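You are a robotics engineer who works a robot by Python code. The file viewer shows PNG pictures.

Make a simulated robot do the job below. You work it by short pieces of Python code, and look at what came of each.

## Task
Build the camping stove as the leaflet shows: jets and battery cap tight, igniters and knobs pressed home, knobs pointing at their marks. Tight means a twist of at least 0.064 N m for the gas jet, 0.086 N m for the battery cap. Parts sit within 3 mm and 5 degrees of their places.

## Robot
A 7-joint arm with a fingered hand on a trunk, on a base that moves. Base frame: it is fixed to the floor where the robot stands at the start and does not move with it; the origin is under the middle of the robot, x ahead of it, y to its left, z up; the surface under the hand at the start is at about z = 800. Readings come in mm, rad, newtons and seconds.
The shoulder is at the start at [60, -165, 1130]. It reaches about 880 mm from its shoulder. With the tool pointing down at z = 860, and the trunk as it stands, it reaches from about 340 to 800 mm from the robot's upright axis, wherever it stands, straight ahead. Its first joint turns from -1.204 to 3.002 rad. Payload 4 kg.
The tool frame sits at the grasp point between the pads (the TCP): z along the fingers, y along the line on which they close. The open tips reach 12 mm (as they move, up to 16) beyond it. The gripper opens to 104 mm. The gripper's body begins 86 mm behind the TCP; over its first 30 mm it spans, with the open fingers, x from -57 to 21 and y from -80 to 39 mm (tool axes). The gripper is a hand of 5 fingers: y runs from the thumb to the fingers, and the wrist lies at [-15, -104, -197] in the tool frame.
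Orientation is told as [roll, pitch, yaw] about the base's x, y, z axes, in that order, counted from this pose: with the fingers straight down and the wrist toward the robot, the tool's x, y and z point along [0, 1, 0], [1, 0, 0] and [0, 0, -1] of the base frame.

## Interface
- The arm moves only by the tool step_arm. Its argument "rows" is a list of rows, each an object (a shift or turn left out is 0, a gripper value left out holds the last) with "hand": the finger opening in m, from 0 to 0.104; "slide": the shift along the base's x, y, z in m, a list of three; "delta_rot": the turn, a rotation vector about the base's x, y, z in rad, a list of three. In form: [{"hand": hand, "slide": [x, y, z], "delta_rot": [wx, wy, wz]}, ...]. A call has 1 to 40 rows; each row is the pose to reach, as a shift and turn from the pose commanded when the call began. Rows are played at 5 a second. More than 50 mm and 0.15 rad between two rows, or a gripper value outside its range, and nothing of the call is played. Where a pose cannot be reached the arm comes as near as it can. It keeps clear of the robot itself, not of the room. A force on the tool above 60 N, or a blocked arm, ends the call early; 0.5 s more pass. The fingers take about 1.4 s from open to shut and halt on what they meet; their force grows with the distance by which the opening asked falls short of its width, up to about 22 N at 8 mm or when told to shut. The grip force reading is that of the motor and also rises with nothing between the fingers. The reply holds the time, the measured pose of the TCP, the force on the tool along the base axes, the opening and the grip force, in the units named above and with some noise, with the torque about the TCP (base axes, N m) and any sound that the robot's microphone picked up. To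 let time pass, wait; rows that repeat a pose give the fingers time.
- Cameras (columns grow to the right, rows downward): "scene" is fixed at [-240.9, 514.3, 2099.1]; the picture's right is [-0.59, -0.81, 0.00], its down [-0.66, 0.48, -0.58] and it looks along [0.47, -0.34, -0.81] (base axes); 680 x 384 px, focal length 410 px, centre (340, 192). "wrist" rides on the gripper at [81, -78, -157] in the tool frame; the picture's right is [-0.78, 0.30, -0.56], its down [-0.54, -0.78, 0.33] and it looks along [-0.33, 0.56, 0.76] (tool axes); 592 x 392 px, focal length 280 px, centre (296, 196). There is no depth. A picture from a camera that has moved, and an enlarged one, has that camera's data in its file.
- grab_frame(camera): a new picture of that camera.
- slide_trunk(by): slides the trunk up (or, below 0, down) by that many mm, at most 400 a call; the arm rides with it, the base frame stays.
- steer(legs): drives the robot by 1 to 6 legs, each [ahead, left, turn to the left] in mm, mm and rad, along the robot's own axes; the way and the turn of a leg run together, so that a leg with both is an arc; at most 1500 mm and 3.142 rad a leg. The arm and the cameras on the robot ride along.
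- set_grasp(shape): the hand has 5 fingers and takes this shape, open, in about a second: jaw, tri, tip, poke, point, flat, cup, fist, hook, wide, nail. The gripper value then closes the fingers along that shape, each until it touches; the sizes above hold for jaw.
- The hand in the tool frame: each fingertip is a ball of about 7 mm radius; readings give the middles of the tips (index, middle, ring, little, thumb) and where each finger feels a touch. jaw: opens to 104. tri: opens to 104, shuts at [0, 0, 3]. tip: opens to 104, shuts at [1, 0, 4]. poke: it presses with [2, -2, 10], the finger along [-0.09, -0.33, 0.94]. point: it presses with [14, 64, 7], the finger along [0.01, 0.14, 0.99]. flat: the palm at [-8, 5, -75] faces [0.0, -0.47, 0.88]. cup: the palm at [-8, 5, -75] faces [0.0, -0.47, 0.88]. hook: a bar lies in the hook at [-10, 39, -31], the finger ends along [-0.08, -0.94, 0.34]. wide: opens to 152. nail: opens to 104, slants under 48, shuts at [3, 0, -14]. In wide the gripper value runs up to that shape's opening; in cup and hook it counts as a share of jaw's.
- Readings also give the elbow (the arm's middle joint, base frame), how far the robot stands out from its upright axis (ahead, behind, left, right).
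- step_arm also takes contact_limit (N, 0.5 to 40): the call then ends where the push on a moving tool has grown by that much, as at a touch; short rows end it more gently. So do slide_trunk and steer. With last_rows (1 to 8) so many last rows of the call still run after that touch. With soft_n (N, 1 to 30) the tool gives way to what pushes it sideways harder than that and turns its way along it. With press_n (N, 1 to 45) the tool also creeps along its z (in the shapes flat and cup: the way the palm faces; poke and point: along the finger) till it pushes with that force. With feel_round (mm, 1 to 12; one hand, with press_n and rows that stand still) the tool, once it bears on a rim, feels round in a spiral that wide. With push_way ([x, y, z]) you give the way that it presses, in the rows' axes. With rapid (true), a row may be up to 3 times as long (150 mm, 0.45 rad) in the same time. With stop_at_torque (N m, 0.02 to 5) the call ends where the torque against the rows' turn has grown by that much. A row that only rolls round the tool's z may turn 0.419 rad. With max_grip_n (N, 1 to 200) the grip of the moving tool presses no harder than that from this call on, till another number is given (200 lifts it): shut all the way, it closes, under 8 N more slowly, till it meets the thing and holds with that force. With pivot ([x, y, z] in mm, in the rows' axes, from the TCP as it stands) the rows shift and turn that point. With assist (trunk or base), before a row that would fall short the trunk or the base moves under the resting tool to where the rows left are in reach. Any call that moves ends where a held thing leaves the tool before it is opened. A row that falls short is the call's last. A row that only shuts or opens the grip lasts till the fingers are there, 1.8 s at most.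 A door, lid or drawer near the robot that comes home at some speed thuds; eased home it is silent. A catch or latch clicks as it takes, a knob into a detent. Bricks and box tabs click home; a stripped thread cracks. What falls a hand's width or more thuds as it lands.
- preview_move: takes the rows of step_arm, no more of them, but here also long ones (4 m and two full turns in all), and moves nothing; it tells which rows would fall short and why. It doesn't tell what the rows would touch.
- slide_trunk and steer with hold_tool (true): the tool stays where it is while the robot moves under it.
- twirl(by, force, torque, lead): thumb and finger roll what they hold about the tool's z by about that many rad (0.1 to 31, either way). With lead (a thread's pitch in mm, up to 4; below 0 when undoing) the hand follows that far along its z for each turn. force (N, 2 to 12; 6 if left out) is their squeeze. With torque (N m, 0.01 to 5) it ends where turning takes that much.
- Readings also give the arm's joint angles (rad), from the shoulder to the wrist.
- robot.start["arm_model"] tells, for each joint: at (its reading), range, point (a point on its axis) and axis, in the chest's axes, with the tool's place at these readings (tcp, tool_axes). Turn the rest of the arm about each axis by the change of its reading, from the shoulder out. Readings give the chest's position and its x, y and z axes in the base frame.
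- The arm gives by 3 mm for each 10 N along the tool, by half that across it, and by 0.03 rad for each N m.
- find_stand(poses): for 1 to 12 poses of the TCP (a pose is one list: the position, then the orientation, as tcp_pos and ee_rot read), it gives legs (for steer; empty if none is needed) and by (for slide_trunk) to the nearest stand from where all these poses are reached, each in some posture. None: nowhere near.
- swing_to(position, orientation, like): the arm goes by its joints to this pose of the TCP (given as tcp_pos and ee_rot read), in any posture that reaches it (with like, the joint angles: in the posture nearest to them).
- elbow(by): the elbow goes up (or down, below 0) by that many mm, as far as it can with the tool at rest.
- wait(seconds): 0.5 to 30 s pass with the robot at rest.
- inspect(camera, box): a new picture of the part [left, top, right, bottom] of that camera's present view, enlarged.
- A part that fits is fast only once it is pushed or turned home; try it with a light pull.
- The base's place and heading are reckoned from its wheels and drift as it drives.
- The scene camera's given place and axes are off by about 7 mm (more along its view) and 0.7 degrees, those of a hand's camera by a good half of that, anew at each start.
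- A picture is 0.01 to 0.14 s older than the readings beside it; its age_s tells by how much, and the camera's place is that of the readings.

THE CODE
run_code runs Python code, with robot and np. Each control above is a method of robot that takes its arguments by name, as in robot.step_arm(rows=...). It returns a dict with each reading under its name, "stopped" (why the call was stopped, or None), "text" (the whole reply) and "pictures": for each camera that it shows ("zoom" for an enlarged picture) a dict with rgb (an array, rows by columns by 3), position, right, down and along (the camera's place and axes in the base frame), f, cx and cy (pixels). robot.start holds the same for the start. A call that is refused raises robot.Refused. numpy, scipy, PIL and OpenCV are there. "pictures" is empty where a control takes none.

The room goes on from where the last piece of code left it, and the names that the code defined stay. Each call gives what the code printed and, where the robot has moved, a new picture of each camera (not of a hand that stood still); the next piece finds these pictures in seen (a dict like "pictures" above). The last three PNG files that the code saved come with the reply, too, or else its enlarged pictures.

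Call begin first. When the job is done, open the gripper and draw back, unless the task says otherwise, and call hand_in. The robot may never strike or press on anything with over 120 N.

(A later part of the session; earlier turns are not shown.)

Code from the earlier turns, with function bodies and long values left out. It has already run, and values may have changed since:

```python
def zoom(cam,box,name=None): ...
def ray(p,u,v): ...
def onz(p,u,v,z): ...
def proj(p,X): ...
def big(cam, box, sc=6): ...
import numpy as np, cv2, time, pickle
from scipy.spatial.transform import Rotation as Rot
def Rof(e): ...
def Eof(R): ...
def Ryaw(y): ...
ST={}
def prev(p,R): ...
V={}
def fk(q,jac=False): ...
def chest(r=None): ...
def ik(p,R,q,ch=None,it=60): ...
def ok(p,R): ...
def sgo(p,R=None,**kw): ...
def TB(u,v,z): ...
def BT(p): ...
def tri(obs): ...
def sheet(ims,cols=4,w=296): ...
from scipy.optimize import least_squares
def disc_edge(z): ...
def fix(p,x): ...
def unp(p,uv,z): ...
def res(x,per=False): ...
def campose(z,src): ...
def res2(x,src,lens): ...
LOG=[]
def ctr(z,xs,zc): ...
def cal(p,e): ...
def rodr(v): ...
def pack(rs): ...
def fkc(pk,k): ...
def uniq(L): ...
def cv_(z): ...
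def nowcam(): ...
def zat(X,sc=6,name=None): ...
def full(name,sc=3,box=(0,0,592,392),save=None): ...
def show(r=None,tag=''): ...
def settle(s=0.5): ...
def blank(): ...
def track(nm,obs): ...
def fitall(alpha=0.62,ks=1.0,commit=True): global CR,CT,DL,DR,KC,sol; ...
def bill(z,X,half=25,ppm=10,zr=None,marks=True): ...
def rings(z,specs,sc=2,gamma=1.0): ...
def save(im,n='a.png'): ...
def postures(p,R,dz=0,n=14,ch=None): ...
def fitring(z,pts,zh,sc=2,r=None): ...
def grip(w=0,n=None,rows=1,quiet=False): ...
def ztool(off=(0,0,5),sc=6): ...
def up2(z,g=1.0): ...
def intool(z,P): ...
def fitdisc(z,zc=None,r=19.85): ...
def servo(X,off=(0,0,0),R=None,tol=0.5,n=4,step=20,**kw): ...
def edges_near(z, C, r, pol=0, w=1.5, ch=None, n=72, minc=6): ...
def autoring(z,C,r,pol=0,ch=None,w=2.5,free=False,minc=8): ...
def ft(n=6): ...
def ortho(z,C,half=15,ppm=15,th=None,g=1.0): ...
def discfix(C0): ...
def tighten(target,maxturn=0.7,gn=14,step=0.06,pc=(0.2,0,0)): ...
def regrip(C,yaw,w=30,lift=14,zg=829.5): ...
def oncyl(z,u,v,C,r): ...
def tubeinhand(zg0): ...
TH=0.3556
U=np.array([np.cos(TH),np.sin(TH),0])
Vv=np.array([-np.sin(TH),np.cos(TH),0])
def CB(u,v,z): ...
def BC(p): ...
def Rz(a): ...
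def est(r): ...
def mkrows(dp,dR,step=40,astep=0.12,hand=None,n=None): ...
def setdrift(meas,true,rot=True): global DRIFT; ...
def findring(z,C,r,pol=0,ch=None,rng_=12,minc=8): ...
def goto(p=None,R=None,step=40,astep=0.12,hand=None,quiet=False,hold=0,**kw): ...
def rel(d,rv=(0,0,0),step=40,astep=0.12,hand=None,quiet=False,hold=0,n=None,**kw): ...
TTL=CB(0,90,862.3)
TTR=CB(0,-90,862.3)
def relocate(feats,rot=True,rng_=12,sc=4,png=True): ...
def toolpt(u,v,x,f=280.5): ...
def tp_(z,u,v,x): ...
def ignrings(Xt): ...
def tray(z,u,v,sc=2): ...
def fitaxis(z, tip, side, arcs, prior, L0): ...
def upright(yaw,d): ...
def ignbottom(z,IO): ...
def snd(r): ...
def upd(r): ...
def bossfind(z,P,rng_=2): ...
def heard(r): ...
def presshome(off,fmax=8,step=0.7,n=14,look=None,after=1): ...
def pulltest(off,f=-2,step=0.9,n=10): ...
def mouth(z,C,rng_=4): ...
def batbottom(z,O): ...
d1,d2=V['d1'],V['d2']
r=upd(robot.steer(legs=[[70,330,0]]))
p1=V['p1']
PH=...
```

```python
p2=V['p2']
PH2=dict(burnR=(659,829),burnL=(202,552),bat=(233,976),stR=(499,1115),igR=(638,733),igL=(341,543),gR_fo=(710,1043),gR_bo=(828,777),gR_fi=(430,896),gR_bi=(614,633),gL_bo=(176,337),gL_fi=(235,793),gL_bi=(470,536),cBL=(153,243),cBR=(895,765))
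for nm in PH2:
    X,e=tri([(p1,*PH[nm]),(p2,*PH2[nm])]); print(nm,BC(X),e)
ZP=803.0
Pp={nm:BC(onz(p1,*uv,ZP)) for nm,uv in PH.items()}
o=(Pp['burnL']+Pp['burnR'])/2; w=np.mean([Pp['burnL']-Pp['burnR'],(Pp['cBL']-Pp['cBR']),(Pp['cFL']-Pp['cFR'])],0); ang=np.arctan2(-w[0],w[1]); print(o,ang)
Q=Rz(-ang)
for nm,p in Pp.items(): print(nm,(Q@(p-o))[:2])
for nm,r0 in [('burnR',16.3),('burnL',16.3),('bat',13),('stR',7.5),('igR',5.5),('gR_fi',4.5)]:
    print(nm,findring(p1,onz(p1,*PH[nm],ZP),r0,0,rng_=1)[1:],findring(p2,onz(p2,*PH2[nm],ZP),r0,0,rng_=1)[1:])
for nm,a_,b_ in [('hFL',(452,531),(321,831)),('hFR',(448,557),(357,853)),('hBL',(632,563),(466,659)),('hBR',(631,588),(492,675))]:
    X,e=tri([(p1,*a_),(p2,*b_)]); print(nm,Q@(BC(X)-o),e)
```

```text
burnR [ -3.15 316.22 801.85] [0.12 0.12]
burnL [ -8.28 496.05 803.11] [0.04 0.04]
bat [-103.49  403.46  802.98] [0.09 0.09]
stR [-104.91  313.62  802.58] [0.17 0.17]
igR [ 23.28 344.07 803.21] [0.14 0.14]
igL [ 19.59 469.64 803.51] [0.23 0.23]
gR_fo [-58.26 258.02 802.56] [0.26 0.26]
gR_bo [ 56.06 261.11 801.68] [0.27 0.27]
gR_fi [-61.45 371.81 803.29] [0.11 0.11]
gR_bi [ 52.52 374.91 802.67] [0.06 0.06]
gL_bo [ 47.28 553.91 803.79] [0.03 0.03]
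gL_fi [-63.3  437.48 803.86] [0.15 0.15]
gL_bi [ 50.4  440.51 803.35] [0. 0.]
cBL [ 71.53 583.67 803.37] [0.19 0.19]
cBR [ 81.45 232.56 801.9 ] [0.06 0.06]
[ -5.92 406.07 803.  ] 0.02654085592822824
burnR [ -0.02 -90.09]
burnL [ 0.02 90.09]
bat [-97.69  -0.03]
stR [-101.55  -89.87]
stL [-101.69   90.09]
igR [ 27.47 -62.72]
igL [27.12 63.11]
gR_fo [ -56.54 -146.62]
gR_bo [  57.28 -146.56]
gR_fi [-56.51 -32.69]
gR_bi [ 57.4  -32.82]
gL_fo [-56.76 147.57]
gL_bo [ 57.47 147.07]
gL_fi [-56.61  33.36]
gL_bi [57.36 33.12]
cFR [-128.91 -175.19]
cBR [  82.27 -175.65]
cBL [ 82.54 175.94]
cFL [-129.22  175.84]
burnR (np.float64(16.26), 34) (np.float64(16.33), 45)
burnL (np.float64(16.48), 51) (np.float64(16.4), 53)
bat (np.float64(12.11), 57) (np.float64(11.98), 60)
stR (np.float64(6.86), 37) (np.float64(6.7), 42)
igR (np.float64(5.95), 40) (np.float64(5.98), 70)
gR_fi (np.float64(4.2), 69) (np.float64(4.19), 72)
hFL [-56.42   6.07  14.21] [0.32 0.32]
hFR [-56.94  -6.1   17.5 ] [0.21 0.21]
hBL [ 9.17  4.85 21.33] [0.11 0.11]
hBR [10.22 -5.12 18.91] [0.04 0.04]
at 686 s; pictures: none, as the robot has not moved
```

```python
PM=dict(burnR=(0,-90,16.35),burnL=(0,90,16.35),bat=(-98.1,0,12.05),stR=(-102,-90,6.8),stL=(-102,90,6.8),igR=(26.9,-62.9,6),igL=(26.9,62.9,6))
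for s_,nm in ((1,'L'),(-1,'R')):
    for uu,a in ((-57,'f'),(57,'b')):
        PM['g%s_%so'%(nm,a)]=(uu,s_*147,4.2); PM['g%s_%si'%(nm,a)]=(uu,s_*33,4.2)
po=o+0.4*np.array([1,0,0]); pang=ang
HP=CB(*(po+Rz(pang)@[-23.7,0,0])[:2],814); print(BC(HP))
def track_ik(poses,dv=0,du=0,dz=0,q=None):
    c,C=chest(); c=c+dv*Vv+du*U+[0,0,dz]; q=np.array(q if q is not None else ST['r']['joint angles']); out=[]
    for p,R in poses:
        q,e,m,j,pts=ik(p,R,q,(c,C),it=40); out.append('%s e%.0f m%.2f j%d'%(q.round(2),e,m,j))
    return out
RP=Ryaw(TH+np.pi/2)
for dv in (-130,-190,-250):
  for du in (0,50):
    for dz in (0,-60):
        print(dv,du,dz); 
        for l in track_ik([(HP,RP),(HP+[0,0,130],RP),(CB(-24,0,940),RP),(CB(-24,0,858),RP)],dv,du,dz,q=[-0.784,2.143,1.059,1.653,2.381,-1.189,-0.684]): print('    ',l)
```

```text
[-29.21 405.44 814.  ]
-130 0 0
     [-1.13  2.57  1.07  1.84  2.29 -0.69 -0.69] e4 m0.00 j2
     [-1.    2.56  1.27  1.74  2.4  -0.98 -0.62] e0 m0.01 j2
     [-0.73  1.98  0.83  1.33  2.5  -1.63 -1.45] e0 m0.37 j5
     [-0.76  1.95  0.65  1.41  2.51 -1.45 -1.57] e0 m0.35 j5
-130 0 -60
     [-1.06  2.56  1.16  1.82  2.35 -0.82 -0.66] e0 m0.01 j2
     [-0.96  2.57  1.37  1.64  2.43 -1.12 -0.59] e5 m0.00 j2
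     [-0.71  2.04  0.92  1.22  2.51 -1.76 -1.39] e0 m0.25 j6
     [-0.71  1.97  0.75  1.36  2.51 -1.58 -1.49] e0 m0.35 j5
-130 50 0
     [-1.07  2.54  1.04  2.03  2.2  -0.61 -0.54] e0 m0.03 j2
     [-0.93  2.5   1.26  1.92  2.37 -0.91 -0.51] e0 m0.07 j2
     [-0.59  1.81  0.82  1.52  2.41 -1.67 -1.34] e0 m0.33 j6
     [-0.56  1.78  0.58  1.6   2.39 -1.49 -1.46] e0 m0.48 j5
-130 50 -60
     [-0.99  2.51  1.14  2.    2.29 -0.74 -0.53] e0 m0.06 j2
     [-0.89  2.51  1.37  1.82  2.43 -1.06 -0.49] e0 m0.05 j2
     [-0.58  1.89  0.92  1.42  2.46 -1.78 -1.28] e0 m0.22 j6
     [-0.53  1.81  0.69  1.55  2.42 -1.61 -1.38] e0 m0.39 j6
-190 0 0
     [-1.15  2.57  1.17  1.79  2.18 -0.68 -0.53] e79 m0.00 j1
     [-1.08  2.57  1.38  1.68  2.29 -0.97 -0.48] e64 m0.00 j2
     [-0.75  1.99  0.89  1.49  2.49 -1.52 -1.31] e0 m0.37 j5
     [-0.77  1.98  0.69  1.57  2.51 -1.33 -1.44] e0 m0.36 j5
-190 0 -60
     [-1.15  2.57  1.3   1.76  2.2  -0.83 -0.48] e61 m0.00 j1
     [-1.02  2.57  1.45  1.59  2.36 -1.09 -0.48] e75 m0.00 j2
     [-0.73  2.04  1.    1.39  2.51 -1.65 -1.24] e0 m0.35 j5
     [-0.73  1.99  0.8   1.52  2.51 -1.46 -1.35] e0 m0.35 j5
-190 50 0
     [-1.15  2.57  1.19  1.96  2.02 -0.64 -0.32] e54 m0.00 j1
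     [-1.02  2.57  1.37  1.86  2.27 -0.9  -0.36] e39 m0.00 j2
     [-0.64  1.84  0.89  1.67  2.42 -1.55 -1.2 ] e0 m0.44 j5
     [-0.6   1.81  0.63  1.75  2.39 -1.37 -1.33] e0 m0.47 j5
-190 50 -60
     [-1.11  2.57  1.28  1.93  2.14 -0.76 -0.33] e40 m0.00 j2
     [-0.96  2.57  1.45  1.76  2.35 -1.03 -0.37] e47 m0.00 j2
     [-0.63  1.9   1.    1.58  2.47 -1.67 -1.14] e0 m0.34 j6
     [-0.58  1.84  0.76  1.7   2.43 -1.49 -1.25] e0 m0.43 j5
-250 0 0
     [-1.15  2.57  1.22  1.74  2.11 -0.66 -0.39] e156 m0.00 j1
     [-1.13  2.57  1.45  1.63  2.2  -0.95 -0.36] e138 m0.00 j2
     [-0.78  2.04  0.94  1.61  2.5  -1.4  -1.19] e0 m0.36 j5
     [-0.8   2.04  0.74  1.69  2.51 -1.21 -1.32] e0 m0.35 j1
-250 0 -60
     [-1.15  2.57  1.34  1.7   2.14 -0.81 -0.37] e141 m0.00 j1
     [-1.05  2.57  1.49  1.55  2.3  -1.06 -0.38] e149 m0.00 j2
     [-0.76  2.08  1.06  1.51  2.52 -1.53 -1.12] e0 m0.34 j5
     [-0.76  2.04  0.85  1.64  2.51 -1.34 -1.23] e0 m0.35 j5
-250 50 0
     [-1.15  2.57  1.25  1.9   1.94 -0.63 -0.17] e135 m0.00 j1
     [-1.08  2.57  1.45  1.79  2.17 -0.89 -0.23] e116 m0.00 j2
     [-0.68  1.9   0.93  1.79  2.44 -1.42 -1.09] e0 m0.42 j5
     [-0.66  1.89  0.68  1.87  2.41 -1.22 -1.22] e0 m0.45 j5
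-250 50 -60
     [-1.15  2.57  1.37  1.86  2.02 -0.78 -0.18] e118 m0.00 j1
     [-0.99  2.57  1.5   1.7   2.29 -1.   -0.27] e123 m0.00 j2
     [-0.67  1.95  1.06  1.7   2.49 -1.54 -1.02] e0 m0.37 j5
     [-0.63  1.9   0.82  1.82  2.45 -1.36 -1.13] e0 m0.42 j5
at 686 s; pictures: none, as the robot has not moved
```

```python
sgo(CB(-40,300,980),Ryaw(TH+1.0),quiet=True)
r=upd(robot.steer(legs=[[50,-90,0]])); show()
r=upd(robot.set_grasp(shape='tri')); grip(40,quiet=True)
sgo(CB(-24,0,980),RP,quiet=True); sgo(CB(10,-20,950),RP,quiet=True); settle(); print(ST['r']['joint angles'])
STL=CB(-102.6,90,865); STR=CB(-102.6,-90,865); BTP=CB(-98.6,0,864.3)
def stems():
    out=[];ims=[]
    for C,r,ch in ((STL,2.9,None),(STR,2.9,None),(CB(-98.6,0,856),10,None),(TTL,9.7,None),(TTR,9.7,None)):
        z=zat(C,6); out.append(z); ims.append(None if z is None else (255*(z['rgb']/255.)**.7).astype(np.uint8))
    return out,ims
zs,ims=stems(); save(sheet(ims,3,592))
```

```text
t 689.7 p [348.5  63.2 979.8] e [0.   0.   1.35] raw [344.4, 68.8, 979.9] F [0.5, 0.7, -1.0] T [0.01, -0.05, 0.0] w 32.7 g 0.1 stop: None
[-0.709, 1.927, 0.859, 1.232, 2.443, -1.766, -1.504]
at 695 s; pictures: scene, wrist, a.png
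```

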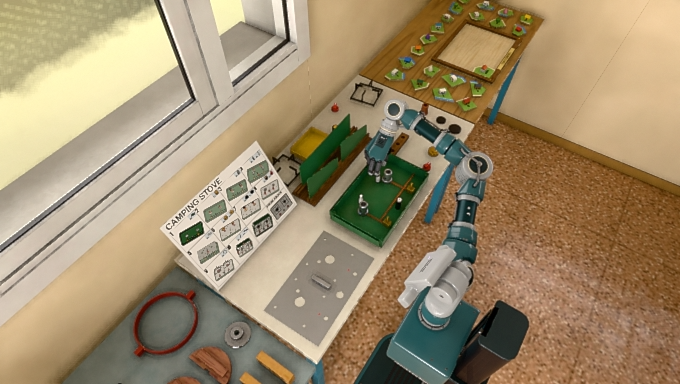

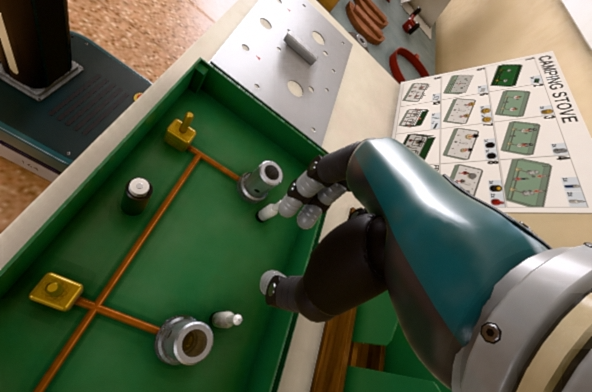

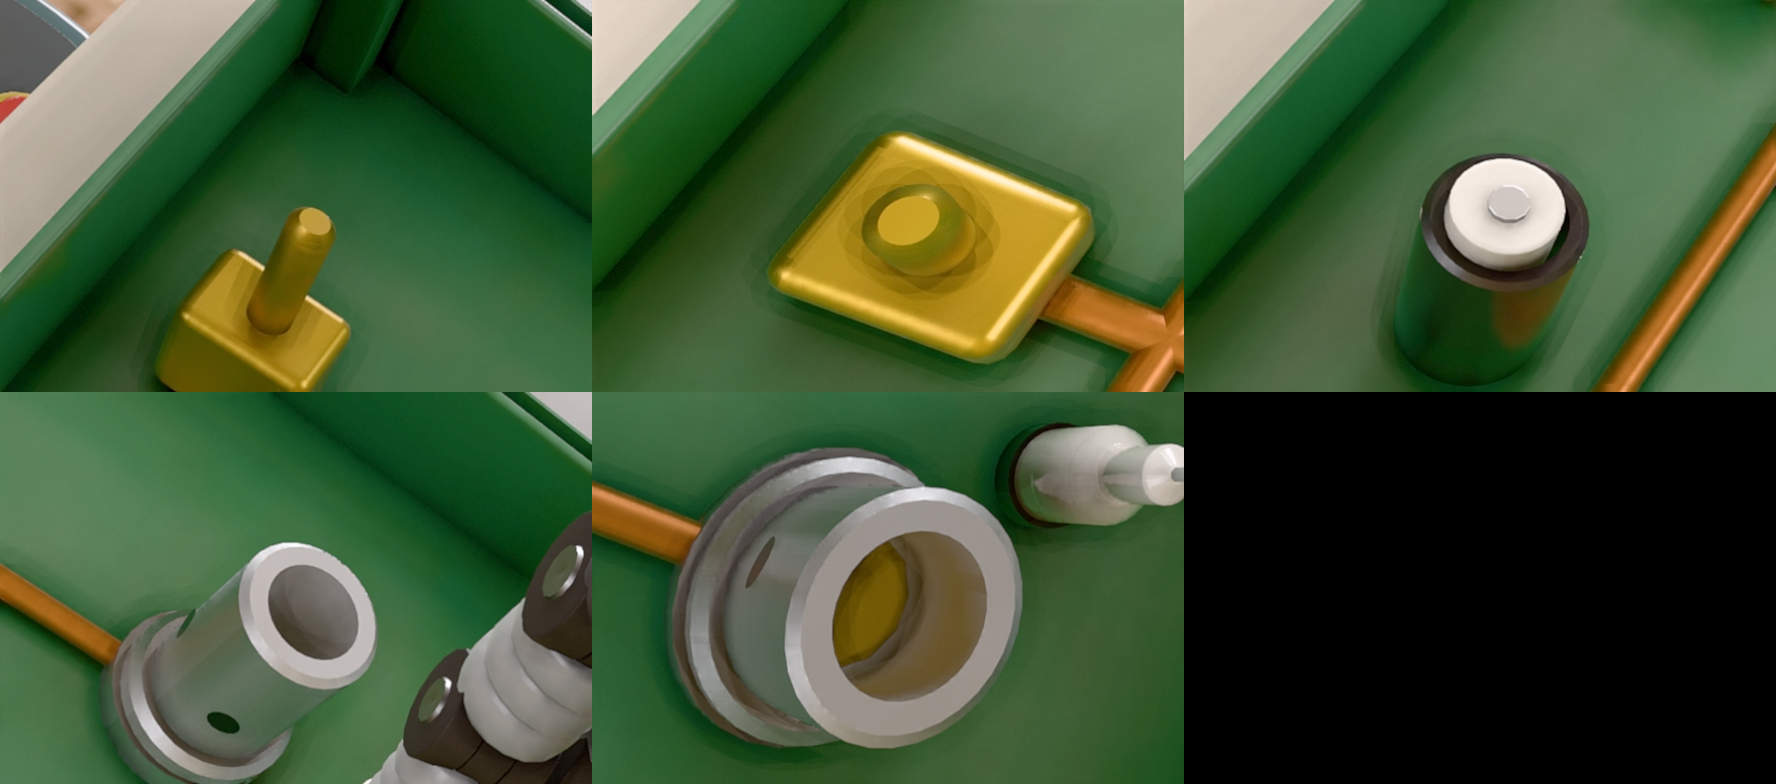

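```python
m=[onz(zs[0],314,221,865.1),onz(zs[1],908-592,220,865.1),findring(zs[3],TTL,9.7,1,rng_=6)[0],findring(zs[4],TTR,9.7,1,rng_=6)[0]]
print(BC(np.array(m)), BC(onz(zs[2],1509-1184,203,864.5)))
setdrift(m,[STL,STR,TTL,TTR])
sgo(CB(-24,0,985),RP,quiet=True); sgo(CB(-29,380,985),RP,quiet=True)
sgo(HP+[0,0,70],RP,quiet=True); settle(); print(ST['r']['joint angles'],ST['r']['fingertips'])
def platefit(names,guess_o,guess_ang,zp,rng_=8,sc=5):
    m=[];t=[];ims=[]
    for nm in names:
        u,v,r=PM[nm]; C=guess_o+Rz(TH+guess_ang)@[u,v,0]; C[2]=zp; z=zat(C,sc if r<10 else 4)
        if z is None: continue
        a=findring(z,C,r,0,rng_=rng_); ims.append(rings(z,[(a[0],a[1])],1)); print(nm,BC(a[0]),a[1:])
        if a[2]>25 and abs(a[1]-r)<0.6: m.append(a[0][:2]); t.append([u,v])
    m=np.array(m);t=np.array(t); mm=m-m.mean(0); tt=t-t.mean(0)
    an=np.arctan2((tt[:,0]*mm[:,1]-tt[:,1]*mm[:,0]).sum(),(mm*tt).sum()); o=m.mean(0)-Rz(an)[:2,:2]@t.mean(0)
    print('res',(t@Rz(an)[:2,:2].T+o-m).ravel()); save(sheet(ims,3,500))
    return np.r_[o,zp],an-TH
PO,PA=platefit(['bat','stR','stL','gR_fi','gL_fi','gR_fo','burnR'],CB(po[0],po[1],803),pang,802.7); print(BC(PO),PA)
```

```text
[[-98.41  88.39 865.1 ]
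 [-98.63 -90.82 865.1 ]
 [  4.16  88.22 862.3 ]
 [  3.83 -91.22 862.3 ]] [-94.87  -1.87 864.5 ]
drift [-1.1  -6.05 -1.96] res [ 0.11 -0.33 -0.06  0.45  0.07 -0.32 -0.12  0.2 ]
[-0.911, 2.443, 1.061, 2.014, 2.379, -0.77, -0.641] [[9.0, 26.8, 4.0], [-8.6, 27.4, 3.8], [-24.7, -6.9, -55.0], [-35.8, -8.2, -62.4], [-0.4, -28.3, 1.7]]
bat [-106.91  403.03  802.7 ] (np.float64(11.93), 70)
stR [-108.35  313.16  802.7 ] (np.float64(6.48), 72)
stL [-113.49  492.64  802.7 ] (np.float64(6.46), 72)
gR_fi [-65.12 371.24 802.7 ] (np.float64(4.19), 72)
gL_fi [-67.01 437.01 802.7 ] (np.float64(4.18), 72)
burnR [ -6.76 316.08 802.7 ] (np.float64(16.34), 42)
res [-0.18 -0.05 -0.03 -0.22 -0.14  0.22  0.04 -0.01 -0.01  0.19  0.33 -0.12]
[ -9.04 405.82 802.7 ] 0.028306791426327305
at 701 s; pictures: scene, wrist, a.png
```

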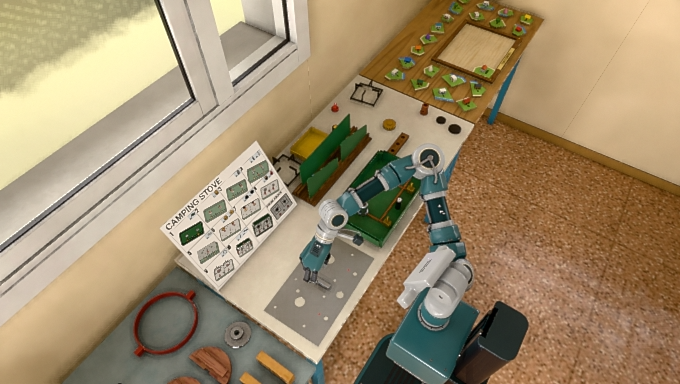

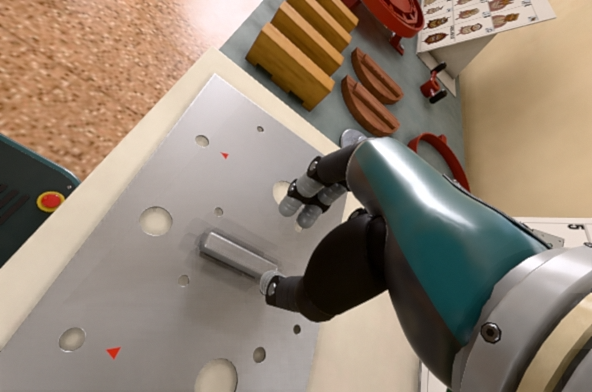

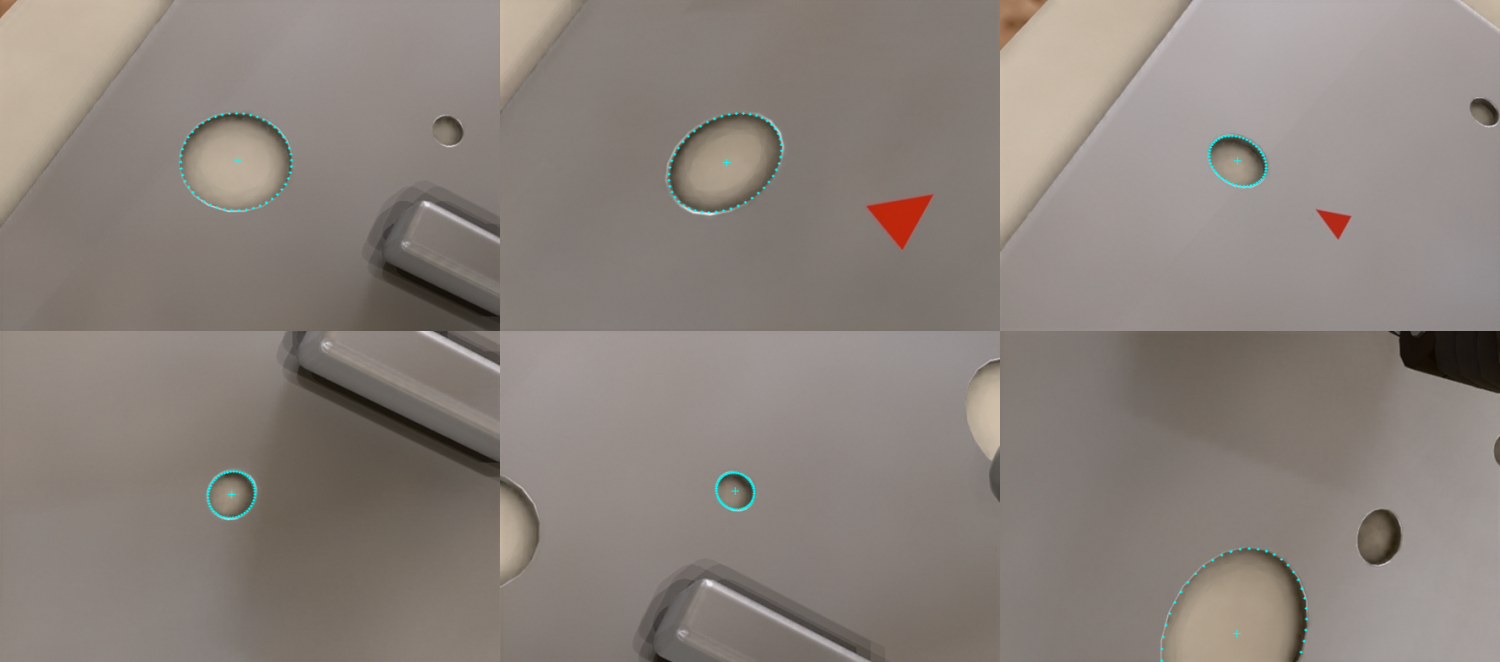

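```python
HP=PO+Rz(TH+PA)@[-23.5,0,0]; HP[2]=816.5; RG=Ryaw(TH+PA+np.pi/2)
servo(HP+[0,0,25],(0,0,0),RG,n=2); servo(HP,(0,0,0),RG,step=8,n=3); show()
grip(0,22); settle(); show(); print(ST['r']['fingertips'])
Pg,Rg=ST['p'].copy(),ST['R'].copy()
PO2,PA2=platefit(['bat','stR','stL','gR_fi','gL_fi'],PO,PA,802.7,rng_=3); print(BC(PO2),PA2)
rel((0,0,20),step=3); print(ft(3)); show()
```

```text
servo 1 err [ 0.87 -0.1   0.54] rot [ 2.6  -4.42 -1.84] mrad
servo 1 err [-0.22 -0.24  0.08] rot [ 1.99 -6.75  0.94] mrad
 t 705.4 p [239.4 235.5 816.4] e [ 0.01 -0.    1.95] raw [238.5, 242.3, 817.2] F [0.09, 0.14, 0.1] T [0.0, 0.02, 0.02] w 40.4 g 0.1 stop: None
 t 707.5 p [239.6 236.1 816.5] e [ 0.01 -0.    1.95] raw [238.7, 242.6, 816.9] F [-0.16, 0.63, 0.18] T [-0.01, 0.0, -0.02] w 8.0 g 22.2 stop: None
    | touch: [[9.0, 5.4, 3.4], [-7.0, 6.1, 2.7], -, -, [0.4, -8.6, 3.8]]
    tips [9.0, 10.5, 4.0] [0.2, -12.6, 2.4]
 t 708.0 p [238.6 236.1 816.7] e [ 0.01 -0.    1.96] raw [238.3, 242.5, 817.0] F [0.14, 1.18, -0.11] T [0.0, 0.01, -0.02] w 7.8 g 21.9 stop: None
    | touch: [[9.3, 6.6, 4.0], [-8.9, 6.5, 3.6], -, -, [0.3, -8.3, 3.5]]
[[9.0, 10.5, 4.0], [-8.7, 11.7, 4.0], [-25.0, -6.3, -64.3], [-35.9, -6.2, -69.3], [0.2, -12.6, 2.4]]
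bat [-106.89  403.3   802.7 ] (np.float64(11.93), 72)
stR [-108.26  313.5   802.7 ] (np.float64(6.44), 72)
stL [-113.49  493.08  802.7 ] (np.float64(6.48), 66)
gR_fi [-65.12 371.51 802.7 ] (np.float64(4.2), 72)
gL_fi [-67.   437.33 802.7 ] (np.float64(4.19), 72)
res [-0.13 -0.03  0.01 -0.27 -0.04  0.08  0.12  0.04  0.05  0.18]
[ -8.97 406.13 802.7 ] 0.02869992601238308
 t 709.7 p [239.  235.5 837.3] e [0.01 0.   1.96] raw [239.1, 241.3, 836.7] F [0.0, -0.7, -5.0] T [0.02, -0.02, 0.02] w 7.3 g 22.4 stop: None
    | touch: [[8.7, 6.3, 3.6], [-10.1, 5.9, 4.0], -, -, [-0.4, -8.2, 3.3]]
(array([ 0.33, -0.19, -4.82]), array([ 0.01, -0.02, -0.01]), np.float64(0.030912061651652348))
 t 711.2 p [239.  235.8 836.7] e [ 0.01 -0.    1.95] raw [239.1, 241.4, 836.5] F [0.4, -0.25, -4.88] T [0.0, 0.0, -0.05] w 7.3 g 22.1 stop: None
    | touch: [[9.5, 4.9, 3.4], [-8.2, 5.9, 4.1], -, -, [-0.2, -7.1, 3.0]]
at 711 s; pictures: scene, wrist, a.png
```

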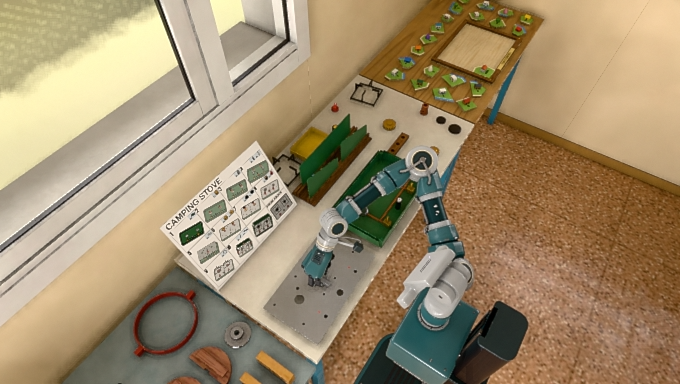

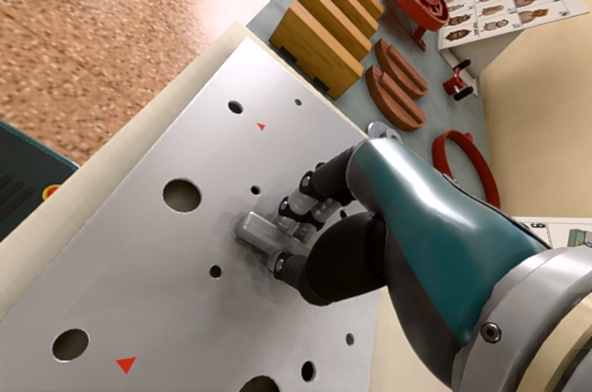

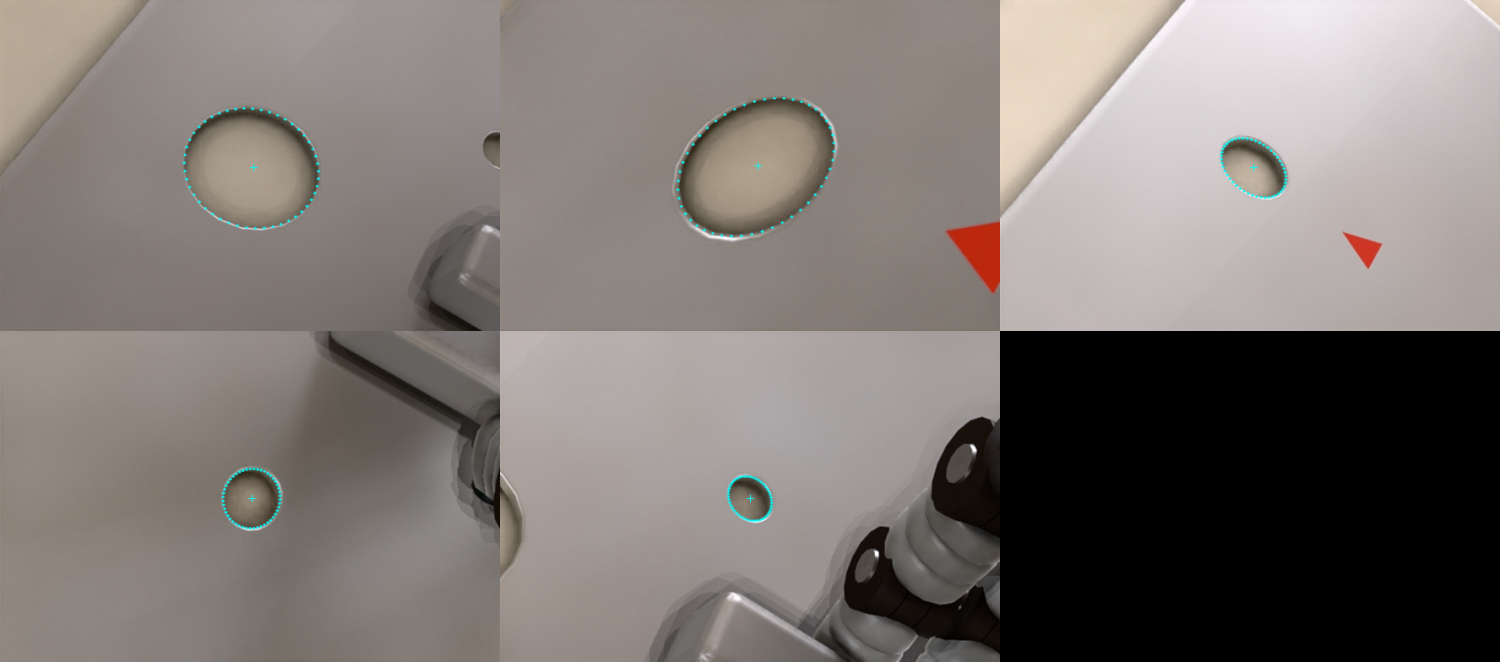

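```python
PM['stR']=(-102,-90,6.5); PM['stL']=(-102,90,6.5); PM['bat']=(-98.05,0,11.95)
def toframe(z,o,R):
    q=dict(z); q['position']=R.T@(z['position']-o)
    for k in ('right','down','along'): q[k]=R.T@z[k]
    return q
def platepose(oT,RT,names=('bat','stR','stL','gR_fi','gL_fi','gL_fo','igR','gR_bi'),rng_=3,png='a.png'):
    # oT,RT: plate frame in the tool frame
    zs={}
    for nm in names:
        u,v,r=PM[nm]; z=zat(ST['p']+ST['R']@(oT+RT@[u,v,0]),5 if r<10 else 4)
        if z is not None: zs[nm]=z
    for it in range(3):
        obs=[];ims=[]
        for nm,z in zs.items():
            u,v,r=PM[nm]; q=toframe(z,z['tp']+z['tR']@oT,z['tR']@RT)
            try: a=findring(q,(u,v,0),r,0,rng_=rng_ if it==0 else 1.5)
            except Exception as ex: continue
            ims.append(rings(q,[(a[0],a[1])],1))
            if a[2]>(12 if it==0 else 28) and abs(a[1]-r)<(1 if it==0 else 0.5): uv=proj(q,a[0]); obs.append((nm,np.array([u,v,0.]),np.array([(uv[0]-z['cx'])/z['f'],(uv[1]-z['cy'])/z['f']])))
        def rs(x):
            R=Rot.from_rotvec(x[3:]).as_matrix()@RT; d=(np.array([o[1] for o in obs])@R.T+oT+x[:3]-CT)@CR
            return (d[:,:2]-np.array([o[2] for o in obs])*d[:,2:]).ravel()
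        f=least_squares(rs,np.zeros(6),x_scale=[1,1,1,.01,.01,.01]); oT=oT+f.x[:3]; RT=Rot.from_rotvec(f.x[3:]).as_matrix()@RT
    Rw=ST['R']@RT; e=Rot.from_matrix(Rz(-TH)@Rw).as_rotvec()
    print([o[0] for o in obs],'rms',f.fun.std().round(2),'origin',BC(ST['p']+ST['R']@oT),'tilt/yaw mrad',(e*1000).round(1))
    if png: save(sheet(ims,4,400),png)
    return oT,RT
oT=Rg.T@(PO2-Pg); RT=Rg.T@Rz(TH+PA2)
oT,RT=platepose(oT,RT,rng_=8); print(oT)
```

```text
['bat', 'stR', 'stL', 'gR_fi', 'gL_fi', 'gL_fo', 'igR', 'gR_bi'] rms 0.15 origin [ -8.63 405.38 822.11] tilt/yaw mrad [-13.7  -7.3  21.3]
[-23.96  -1.05  14.47]
at 711 s; pictures: a.png
```

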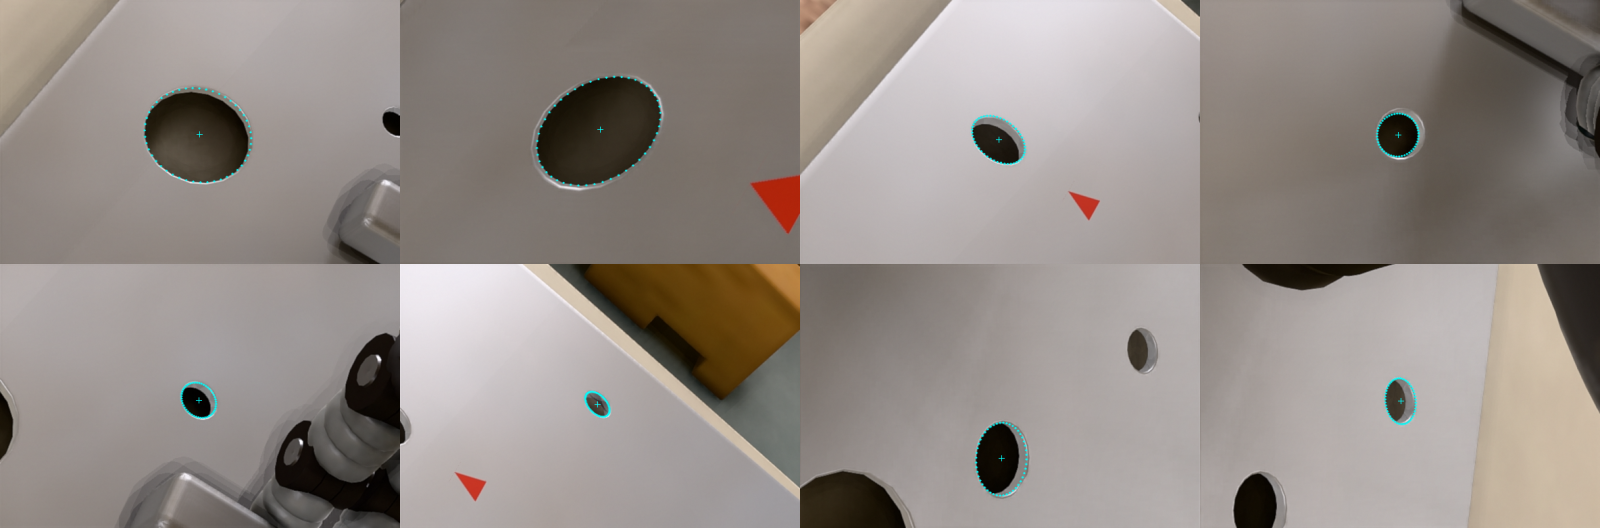

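```python
def Rplate(): return Rz(TH)@RT.T
sgo(ST['p']+[0,0,95],step=15,quiet=True)
tgt=CB(0,0,915); Rr=Rplate()
sgo(tgt-Rr@oT,Rr,step=20,quiet=True); settle(1); show(); print(ST['r']['joint angles'])
oT,RT=platepose(oT,RT,rng_=3)
servo(CB(0,0,885),oT,Rplate(),step=8,n=3); oT,RT=platepose(oT,RT,rng_=2)
```

```text
t 718.8 p [ 387.8 -140.4  930. ] e [ 0.01 -0.02  1.94] raw [388.5, -135.9, 929.9] F [-0.18, -0.07, -4.96] T [0.03, -0.04, 0.01] w 7.2 g 21.6 stop: None
    | touch: [[7.2, 6.4, 3.4], [-8.2, 5.7, 4.2], -, -, [0.0, -7.8, 2.5]]
[-0.775, 1.789, 1.014, 1.424, 2.374, -1.758, -1.393]
['bat', 'stR', 'stL', 'gR_fi', 'gL_fi', 'gL_fo', 'igR', 'gR_bi'] rms 0.05 origin [  0.56   0.2  914.62] tilt/yaw mrad [-8.8 -4.1 -8.7]
servo 2 err [ 0.43 -0.58 -0.06] rot [ 0.92 -5.24  2.02] mrad
['bat', 'stR', 'stL', 'gR_fi', 'gL_fi', 'gL_fo', 'igR', 'gR_bi'] rms 0.04 origin [ -1.15   1.7  884.44] tilt/yaw mrad [-5.5 28.8 42.6]
at 723 s; pictures: scene, wrist, a.png
```

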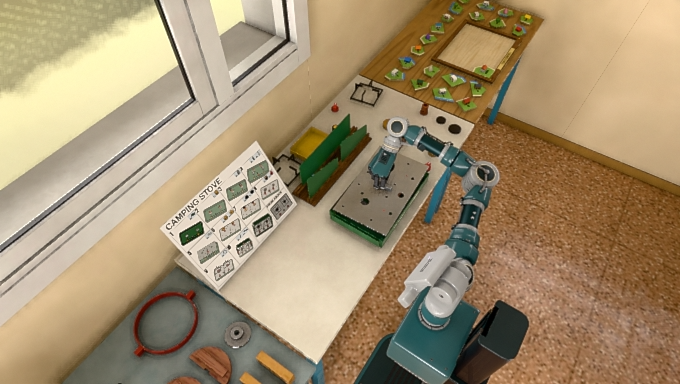

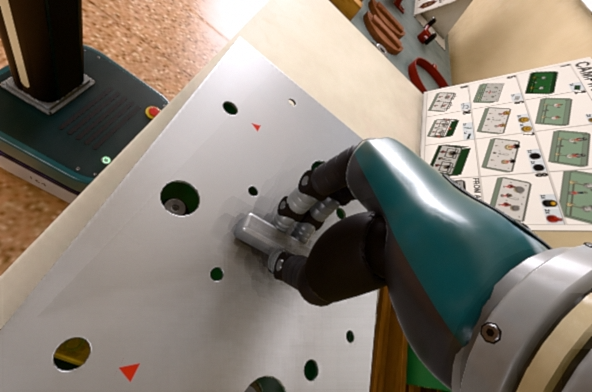

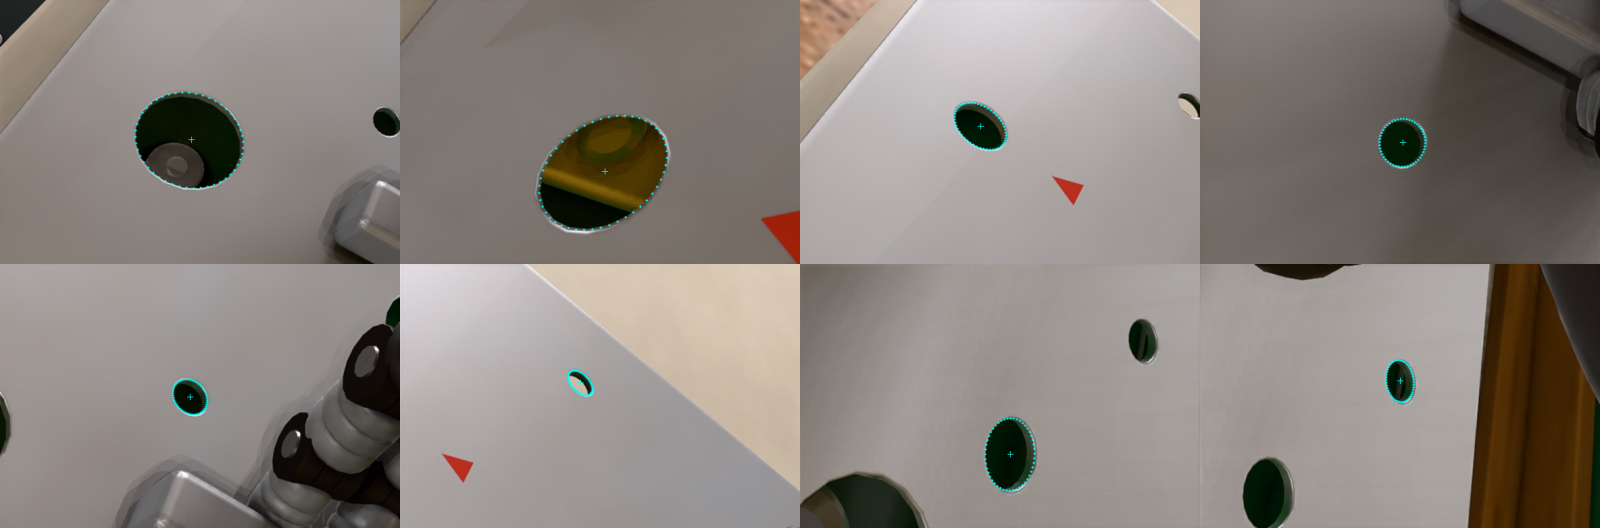

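```python
for l in LOG[-10:]: print(l['time'],l['tcp_pos'][2],l['width'],l['gripper_force'],l['ft_force'],l['torque'],l['fingertips'][0],l['fingertips'][1],l['fingertips'][4])
for i in range(3):
    settle(1.0); oT,RT=platepose(oT,RT,rng_=2,png=None); print(ST['r']['fingertips'][0],ST['r']['fingertips'][1],ST['r']['fingertips'][4],ST['r']['gripper_force'])
blank()
```

```text
711.2 836.5 7.3 22.1 [-0.5, -0.9, -4.6] [0.0, 0.0, -0.05] [9.0, 10.5, 4.0] [-8.7, 10.3, 4.3] [0.2, -12.6, 2.4]
713.2 932.7 7.2 22.3 [-0.1, 0.0, -5.1] [0.0, 0.0, 0.0] [7.3, 10.4, 4.0] [-8.7, 10.3, 4.3] [1.3, -12.0, 2.5]
717.8 929.9 7.2 21.4 [0.1, 0.2, -4.9] [-0.02, 0.0, -0.02] [6.9, 10.1, 3.7] [-8.7, 10.3, 4.3] [-0.5, -13.2, 3.6]
718.8 929.9 7.2 21.6 [0.6, 0.6, -4.2] [0.03, -0.04, 0.01] [6.9, 10.1, 3.7] [-8.7, 10.3, 4.3] [-0.5, -13.2, 3.6]
720.0 899.0 6.0 22.1 [-0.2, -0.1, -4.4] [0.04, 0.0, 0.01] [10.2, 8.4, 4.2] [-9.1, 10.8, 4.4] [-0.3, -12.4, 3.0]
720.5 899.2 6.5 22.0 [-0.1, -0.7, -4.7] [0.03, 0.01, 0.0] [10.4, 9.7, 3.9] [-9.1, 10.8, 4.4] [-0.3, -12.4, 3.0]
721.0 900.0 6.5 22.4 [-0.2, 0.0, -3.9] [-0.03, -0.02, 0.0] [10.4, 9.7, 3.9] [-9.1, 10.8, 4.4] [-0.3, -12.4, 3.0]
721.5 900.0 6.5 22.2 [-0.5, 0.1, -5.1] [0.01, 0.04, 0.01] [10.4, 9.7, 3.9] [-8.3, 9.6, 3.8] [-0.7, -12.6, 3.2]
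722.0 900.6 6.5 22.2 [-0.1, -0.5, -4.4] [0.0, 0.0, 0.03] [10.4, 9.7, 3.9] [-8.3, 9.6, 3.8] [-0.7, -12.6, 3.2]
722.5 900.7 6.5 22.1 [0.2, -0.3, -4.3] [-0.02, -0.01, -0.01] [10.4, 9.7, 3.9] [-8.3, 9.6, 3.8] [-0.7, -12.6, 3.2]
['bat', 'stR', 'stL', 'gR_fi', 'gL_fi', 'gL_fo', 'igR', 'gR_bi'] rms 0.04 origin [ -2.04  -1.57 885.04] tilt/yaw mrad [ 27.6   2.9 -88.1]
[10.4, 9.7, 3.9] [-8.6, 9.7, 3.0] [3.1, -13.8, 3.2] 22.2
['bat', 'stR', 'stL', 'gR_fi', 'gL_fi', 'gL_fo', 'igR', 'gR_bi'] rms 0.03 origin [ -2.01  -2.53 885.49] tilt/yaw mrad [  -3.6  -26.1 -132. ]
[7.5, 11.2, 5.1] [-7.9, 8.9, 2.8] [3.1, -13.8, 3.2] 22.5
Traceback (most recent call last):
  File "code101", line 4, in <module>
    settle(1.0); oT,RT=platepose(oT,RT,rng_=2,png=None); print(ST['r']['fingertips'][0],ST['r']['fingertips'][1],ST['r']['fingertips'][4],ST['r']['gripper_force'])
                       ~~~~~~~~~^^^^^^^^^^^^^^^^^^^^^^^
  File "code99", line 24, in platepose
    f=least_squares(rs,np.zeros(6),x_scale=[1,1,1,.01,.01,.01]); oT=oT+f.x[:3]; RT=Rot.from_rotvec(f.x[3:]).as_matrix()@RT
  File "code99", line 22, in rs
    R=Rot.from_rotvec(x[3:]).as_matrix()@RT; d=(np.array([o[1] for o in obs])@R.T+oT+x[:3]-CT)@CR
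                                                ~~~~~~~~~~~~~~~~~~~~~~~~~~~~~^~~~
ValueError: matmul: Input operand 1 has a mismatch in its core dimension 0, with gufunc signature (n?,k),(k,m?)->(n?,m?) (size 3 is different from 0)
at 726 s; pictures: scene, wrist, 1453_zoom.png, 1454_zoom.png, 1455_zoom.png
```

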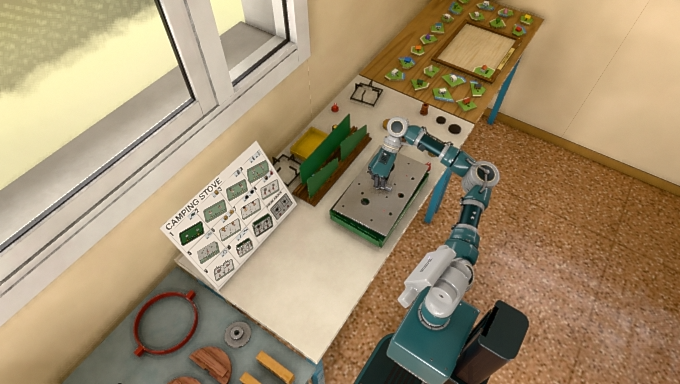

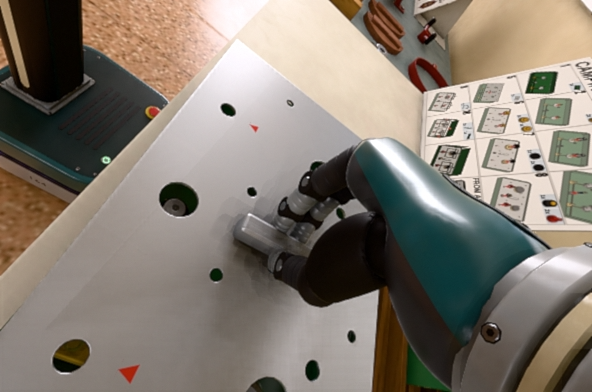

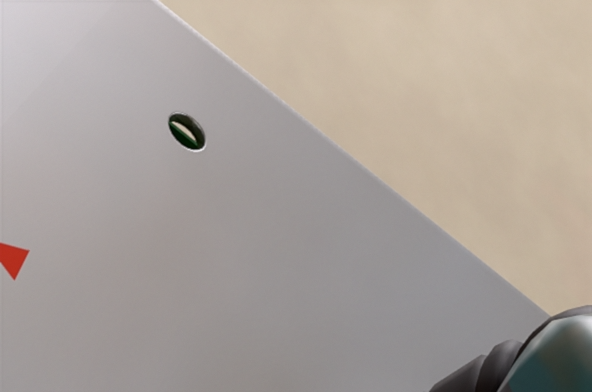

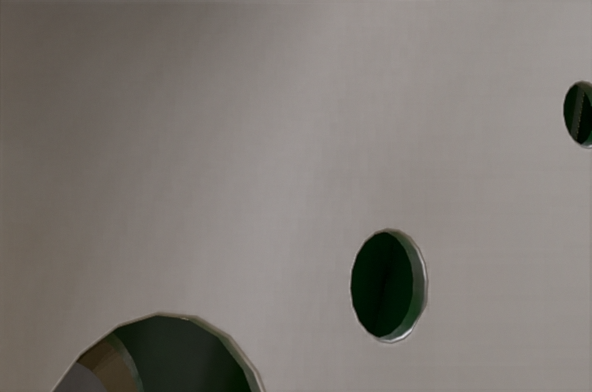

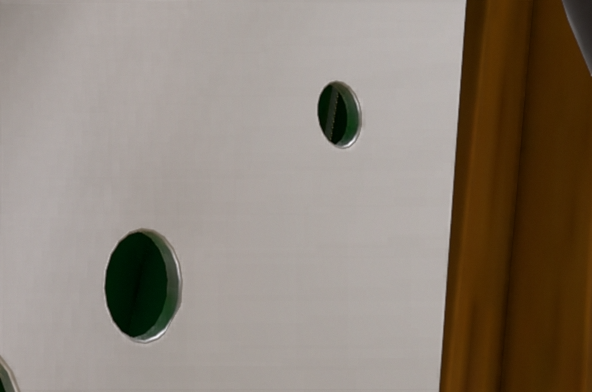

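```python
def redyaw(zpl=None):
    g=robot.grab_frame(camera='wrist')['pictures']['wrist']; im=g['rgb'].astype(int)
    m=((im[...,0]>im[...,1]*1.8)&(im[...,0]>110)&(im[...,0]>im[...,2]*1.8)).astype(np.uint8); m[:, 300:]=0; m[:100]=0
    n,lab,st,ce=cv2.connectedComponentsWithStats(m)
    c=nowcam(); c['f']=280.5; zz=ST['p'][2]-14.5
    P=[BC(onz(c,ce[k][0]+.5,ce[k][1]+.5,zz)) for k in range(1,n) if st[k,4]>6]
    P=[p for p in P if -115<p[0]-BC(ST['p'])[0]-24<-45 and 60<abs(p[1]-BC(ST['p'])[1])<120]
    if len(P)<2: return np.nan
    L_=max(P,key=lambda p:p[1]); R_=min(P,key=lambda p:p[1]); w=L_-R_
    return np.arctan2(-w[0],w[1])*1000
r=rel((0,0,15),step=5,quiet=True,max_grip_n=12)
for i in range(20):
    r=settle(); print(r['time'],round(redyaw()),r['gripper_force'],r['width'],r['fingertips'][0],r['fingertips'][1],r['fingertips'][4])
```

```text
727.1 27 11.9 8.4 [9.4, 9.9, 4.1] [-9.8, 10.0, 3.8] [0.7, -13.6, 3.2]
727.6 36 11.5 8.5 [9.4, 9.9, 4.1] [-8.3, 11.3, 3.9] [0.7, -13.6, 3.2]
728.1 25 11.8 8.5 [9.4, 9.9, 4.1] [-8.3, 11.3, 3.9] [0.9, -13.8, 3.1]
728.6 28 12.1 8.5 [9.4, 9.9, 4.1] [-8.3, 11.3, 3.9] [0.9, -13.8, 3.1]
729.1 30 12.1 8.5 [9.4, 9.9, 4.1] [-8.3, 11.3, 3.9] [0.9, -13.8, 3.1]
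729.6 29 11.8 8.5 [9.4, 9.9, 4.1] [-8.3, 11.3, 3.9] [0.9, -13.8, 3.1]
730.1 28 12.1 8.5 [9.4, 9.9, 4.1] [-8.3, 11.3, 3.9] [0.9, -13.8, 3.1]
730.6 28 12.2 8.5 [9.4, 9.9, 4.1] [-8.3, 11.3, 3.9] [0.9, -13.8, 3.1]
731.1 -34 11.7 8.2 [9.4, 9.9, 4.1] [-9.3, 9.6, 3.1] [2.6, -14.4, 2.8]
731.7 -44 11.9 8.5 [9.4, 9.9, 4.1] [-10.1, 9.5, 3.4] [2.6, -14.4, 2.8]
732.2 14 11.9 8.7 [9.4, 9.9, 4.1] [-10.8, 9.3, 3.7] [0.7, -14.2, 3.6]
732.7 11 12.1 8.7 [9.4, 9.9, 4.1] [-10.8, 9.3, 3.7] [0.7, -14.2, 3.6]
733.2 4 12.1 8.7 [9.4, 9.9, 4.1] [-10.8, 9.3, 3.7] [0.7, -14.2, 3.6]
733.7 7 12.0 8.7 [9.4, 9.9, 4.1] [-10.8, 9.3, 3.7] [0.7, -14.2, 3.6]
734.2 8 11.8 8.7 [9.4, 9.9, 4.1] [-10.8, 9.3, 3.7] [0.7, -14.2, 3.6]
734.7 8 11.6 8.7 [9.4, 9.9, 4.1] [-10.8, 9.3, 3.7] [0.7, -14.2, 3.6]
735.2 18 12.1 9.5 [9.4, 9.9, 4.1] [-10.8, 9.3, 3.7] [0.7, -14.2, 3.6]
735.7 18 12.0 9.6 [9.4, 9.9, 4.1] [-10.8, 9.3, 3.7] [0.7, -14.2, 3.6]
736.2 16 11.8 9.6 [9.4, 9.9, 4.1] [-10.8, 9.3, 3.7] [0.7, -14.2, 3.6]
736.8 17 12.4 9.6 [9.4, 9.9, 4.1] [-10.8, 9.3, 3.7] [0.7, -14.2, 3.6]
at 737 s; pictures: scene, wrist
```

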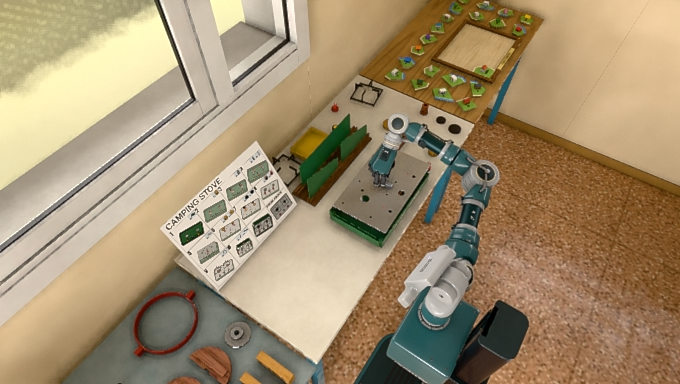

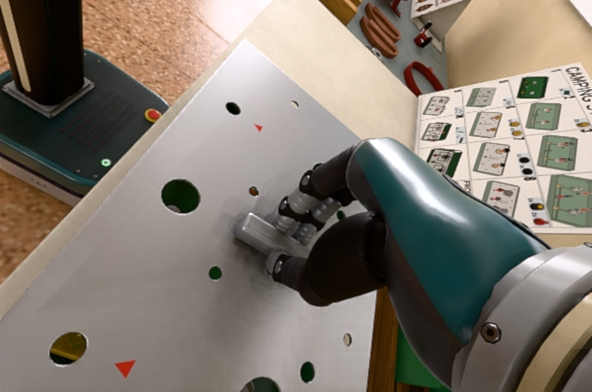

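```python
out=[]
for i in range(24):
    r=settle(); out.append((round(redyaw()),r['width']))
print(out)
oT=np.array([-23.96,-1.05,14.47]); RT=ST['R'].T@Rz(TH+out[-1][0]/1000)
oT,RT=platepose(oT,RT,rng_=6)
```

```text
[(17, 9.6), (17, 9.6), (17, 9.6), (17, 9.6), (17, 9.6), (17, 9.6), (17, 8.6), (18, 8.6), (17, 8.6), (17, 8.6), (17, 8.6), (17, 8.6), (17, 8.6), (17, 8.6), (17, 8.6), (74, 7.3), (68, 7.3), (87, 7.6), (71, 7.6), (63, 7.6), (42, 8.4), (14, 8.4), (10, 8.4), (10, 8.4)]
['bat', 'stR', 'stL', 'gR_fi', 'gL_fi', 'gL_fo', 'igR', 'gR_bi'] rms 0.04 origin [ -2.13  -0.77 899.12] tilt/yaw mrad [-62.3  26.    3. ]
at 749 s; pictures: scene, wrist, a.png
```

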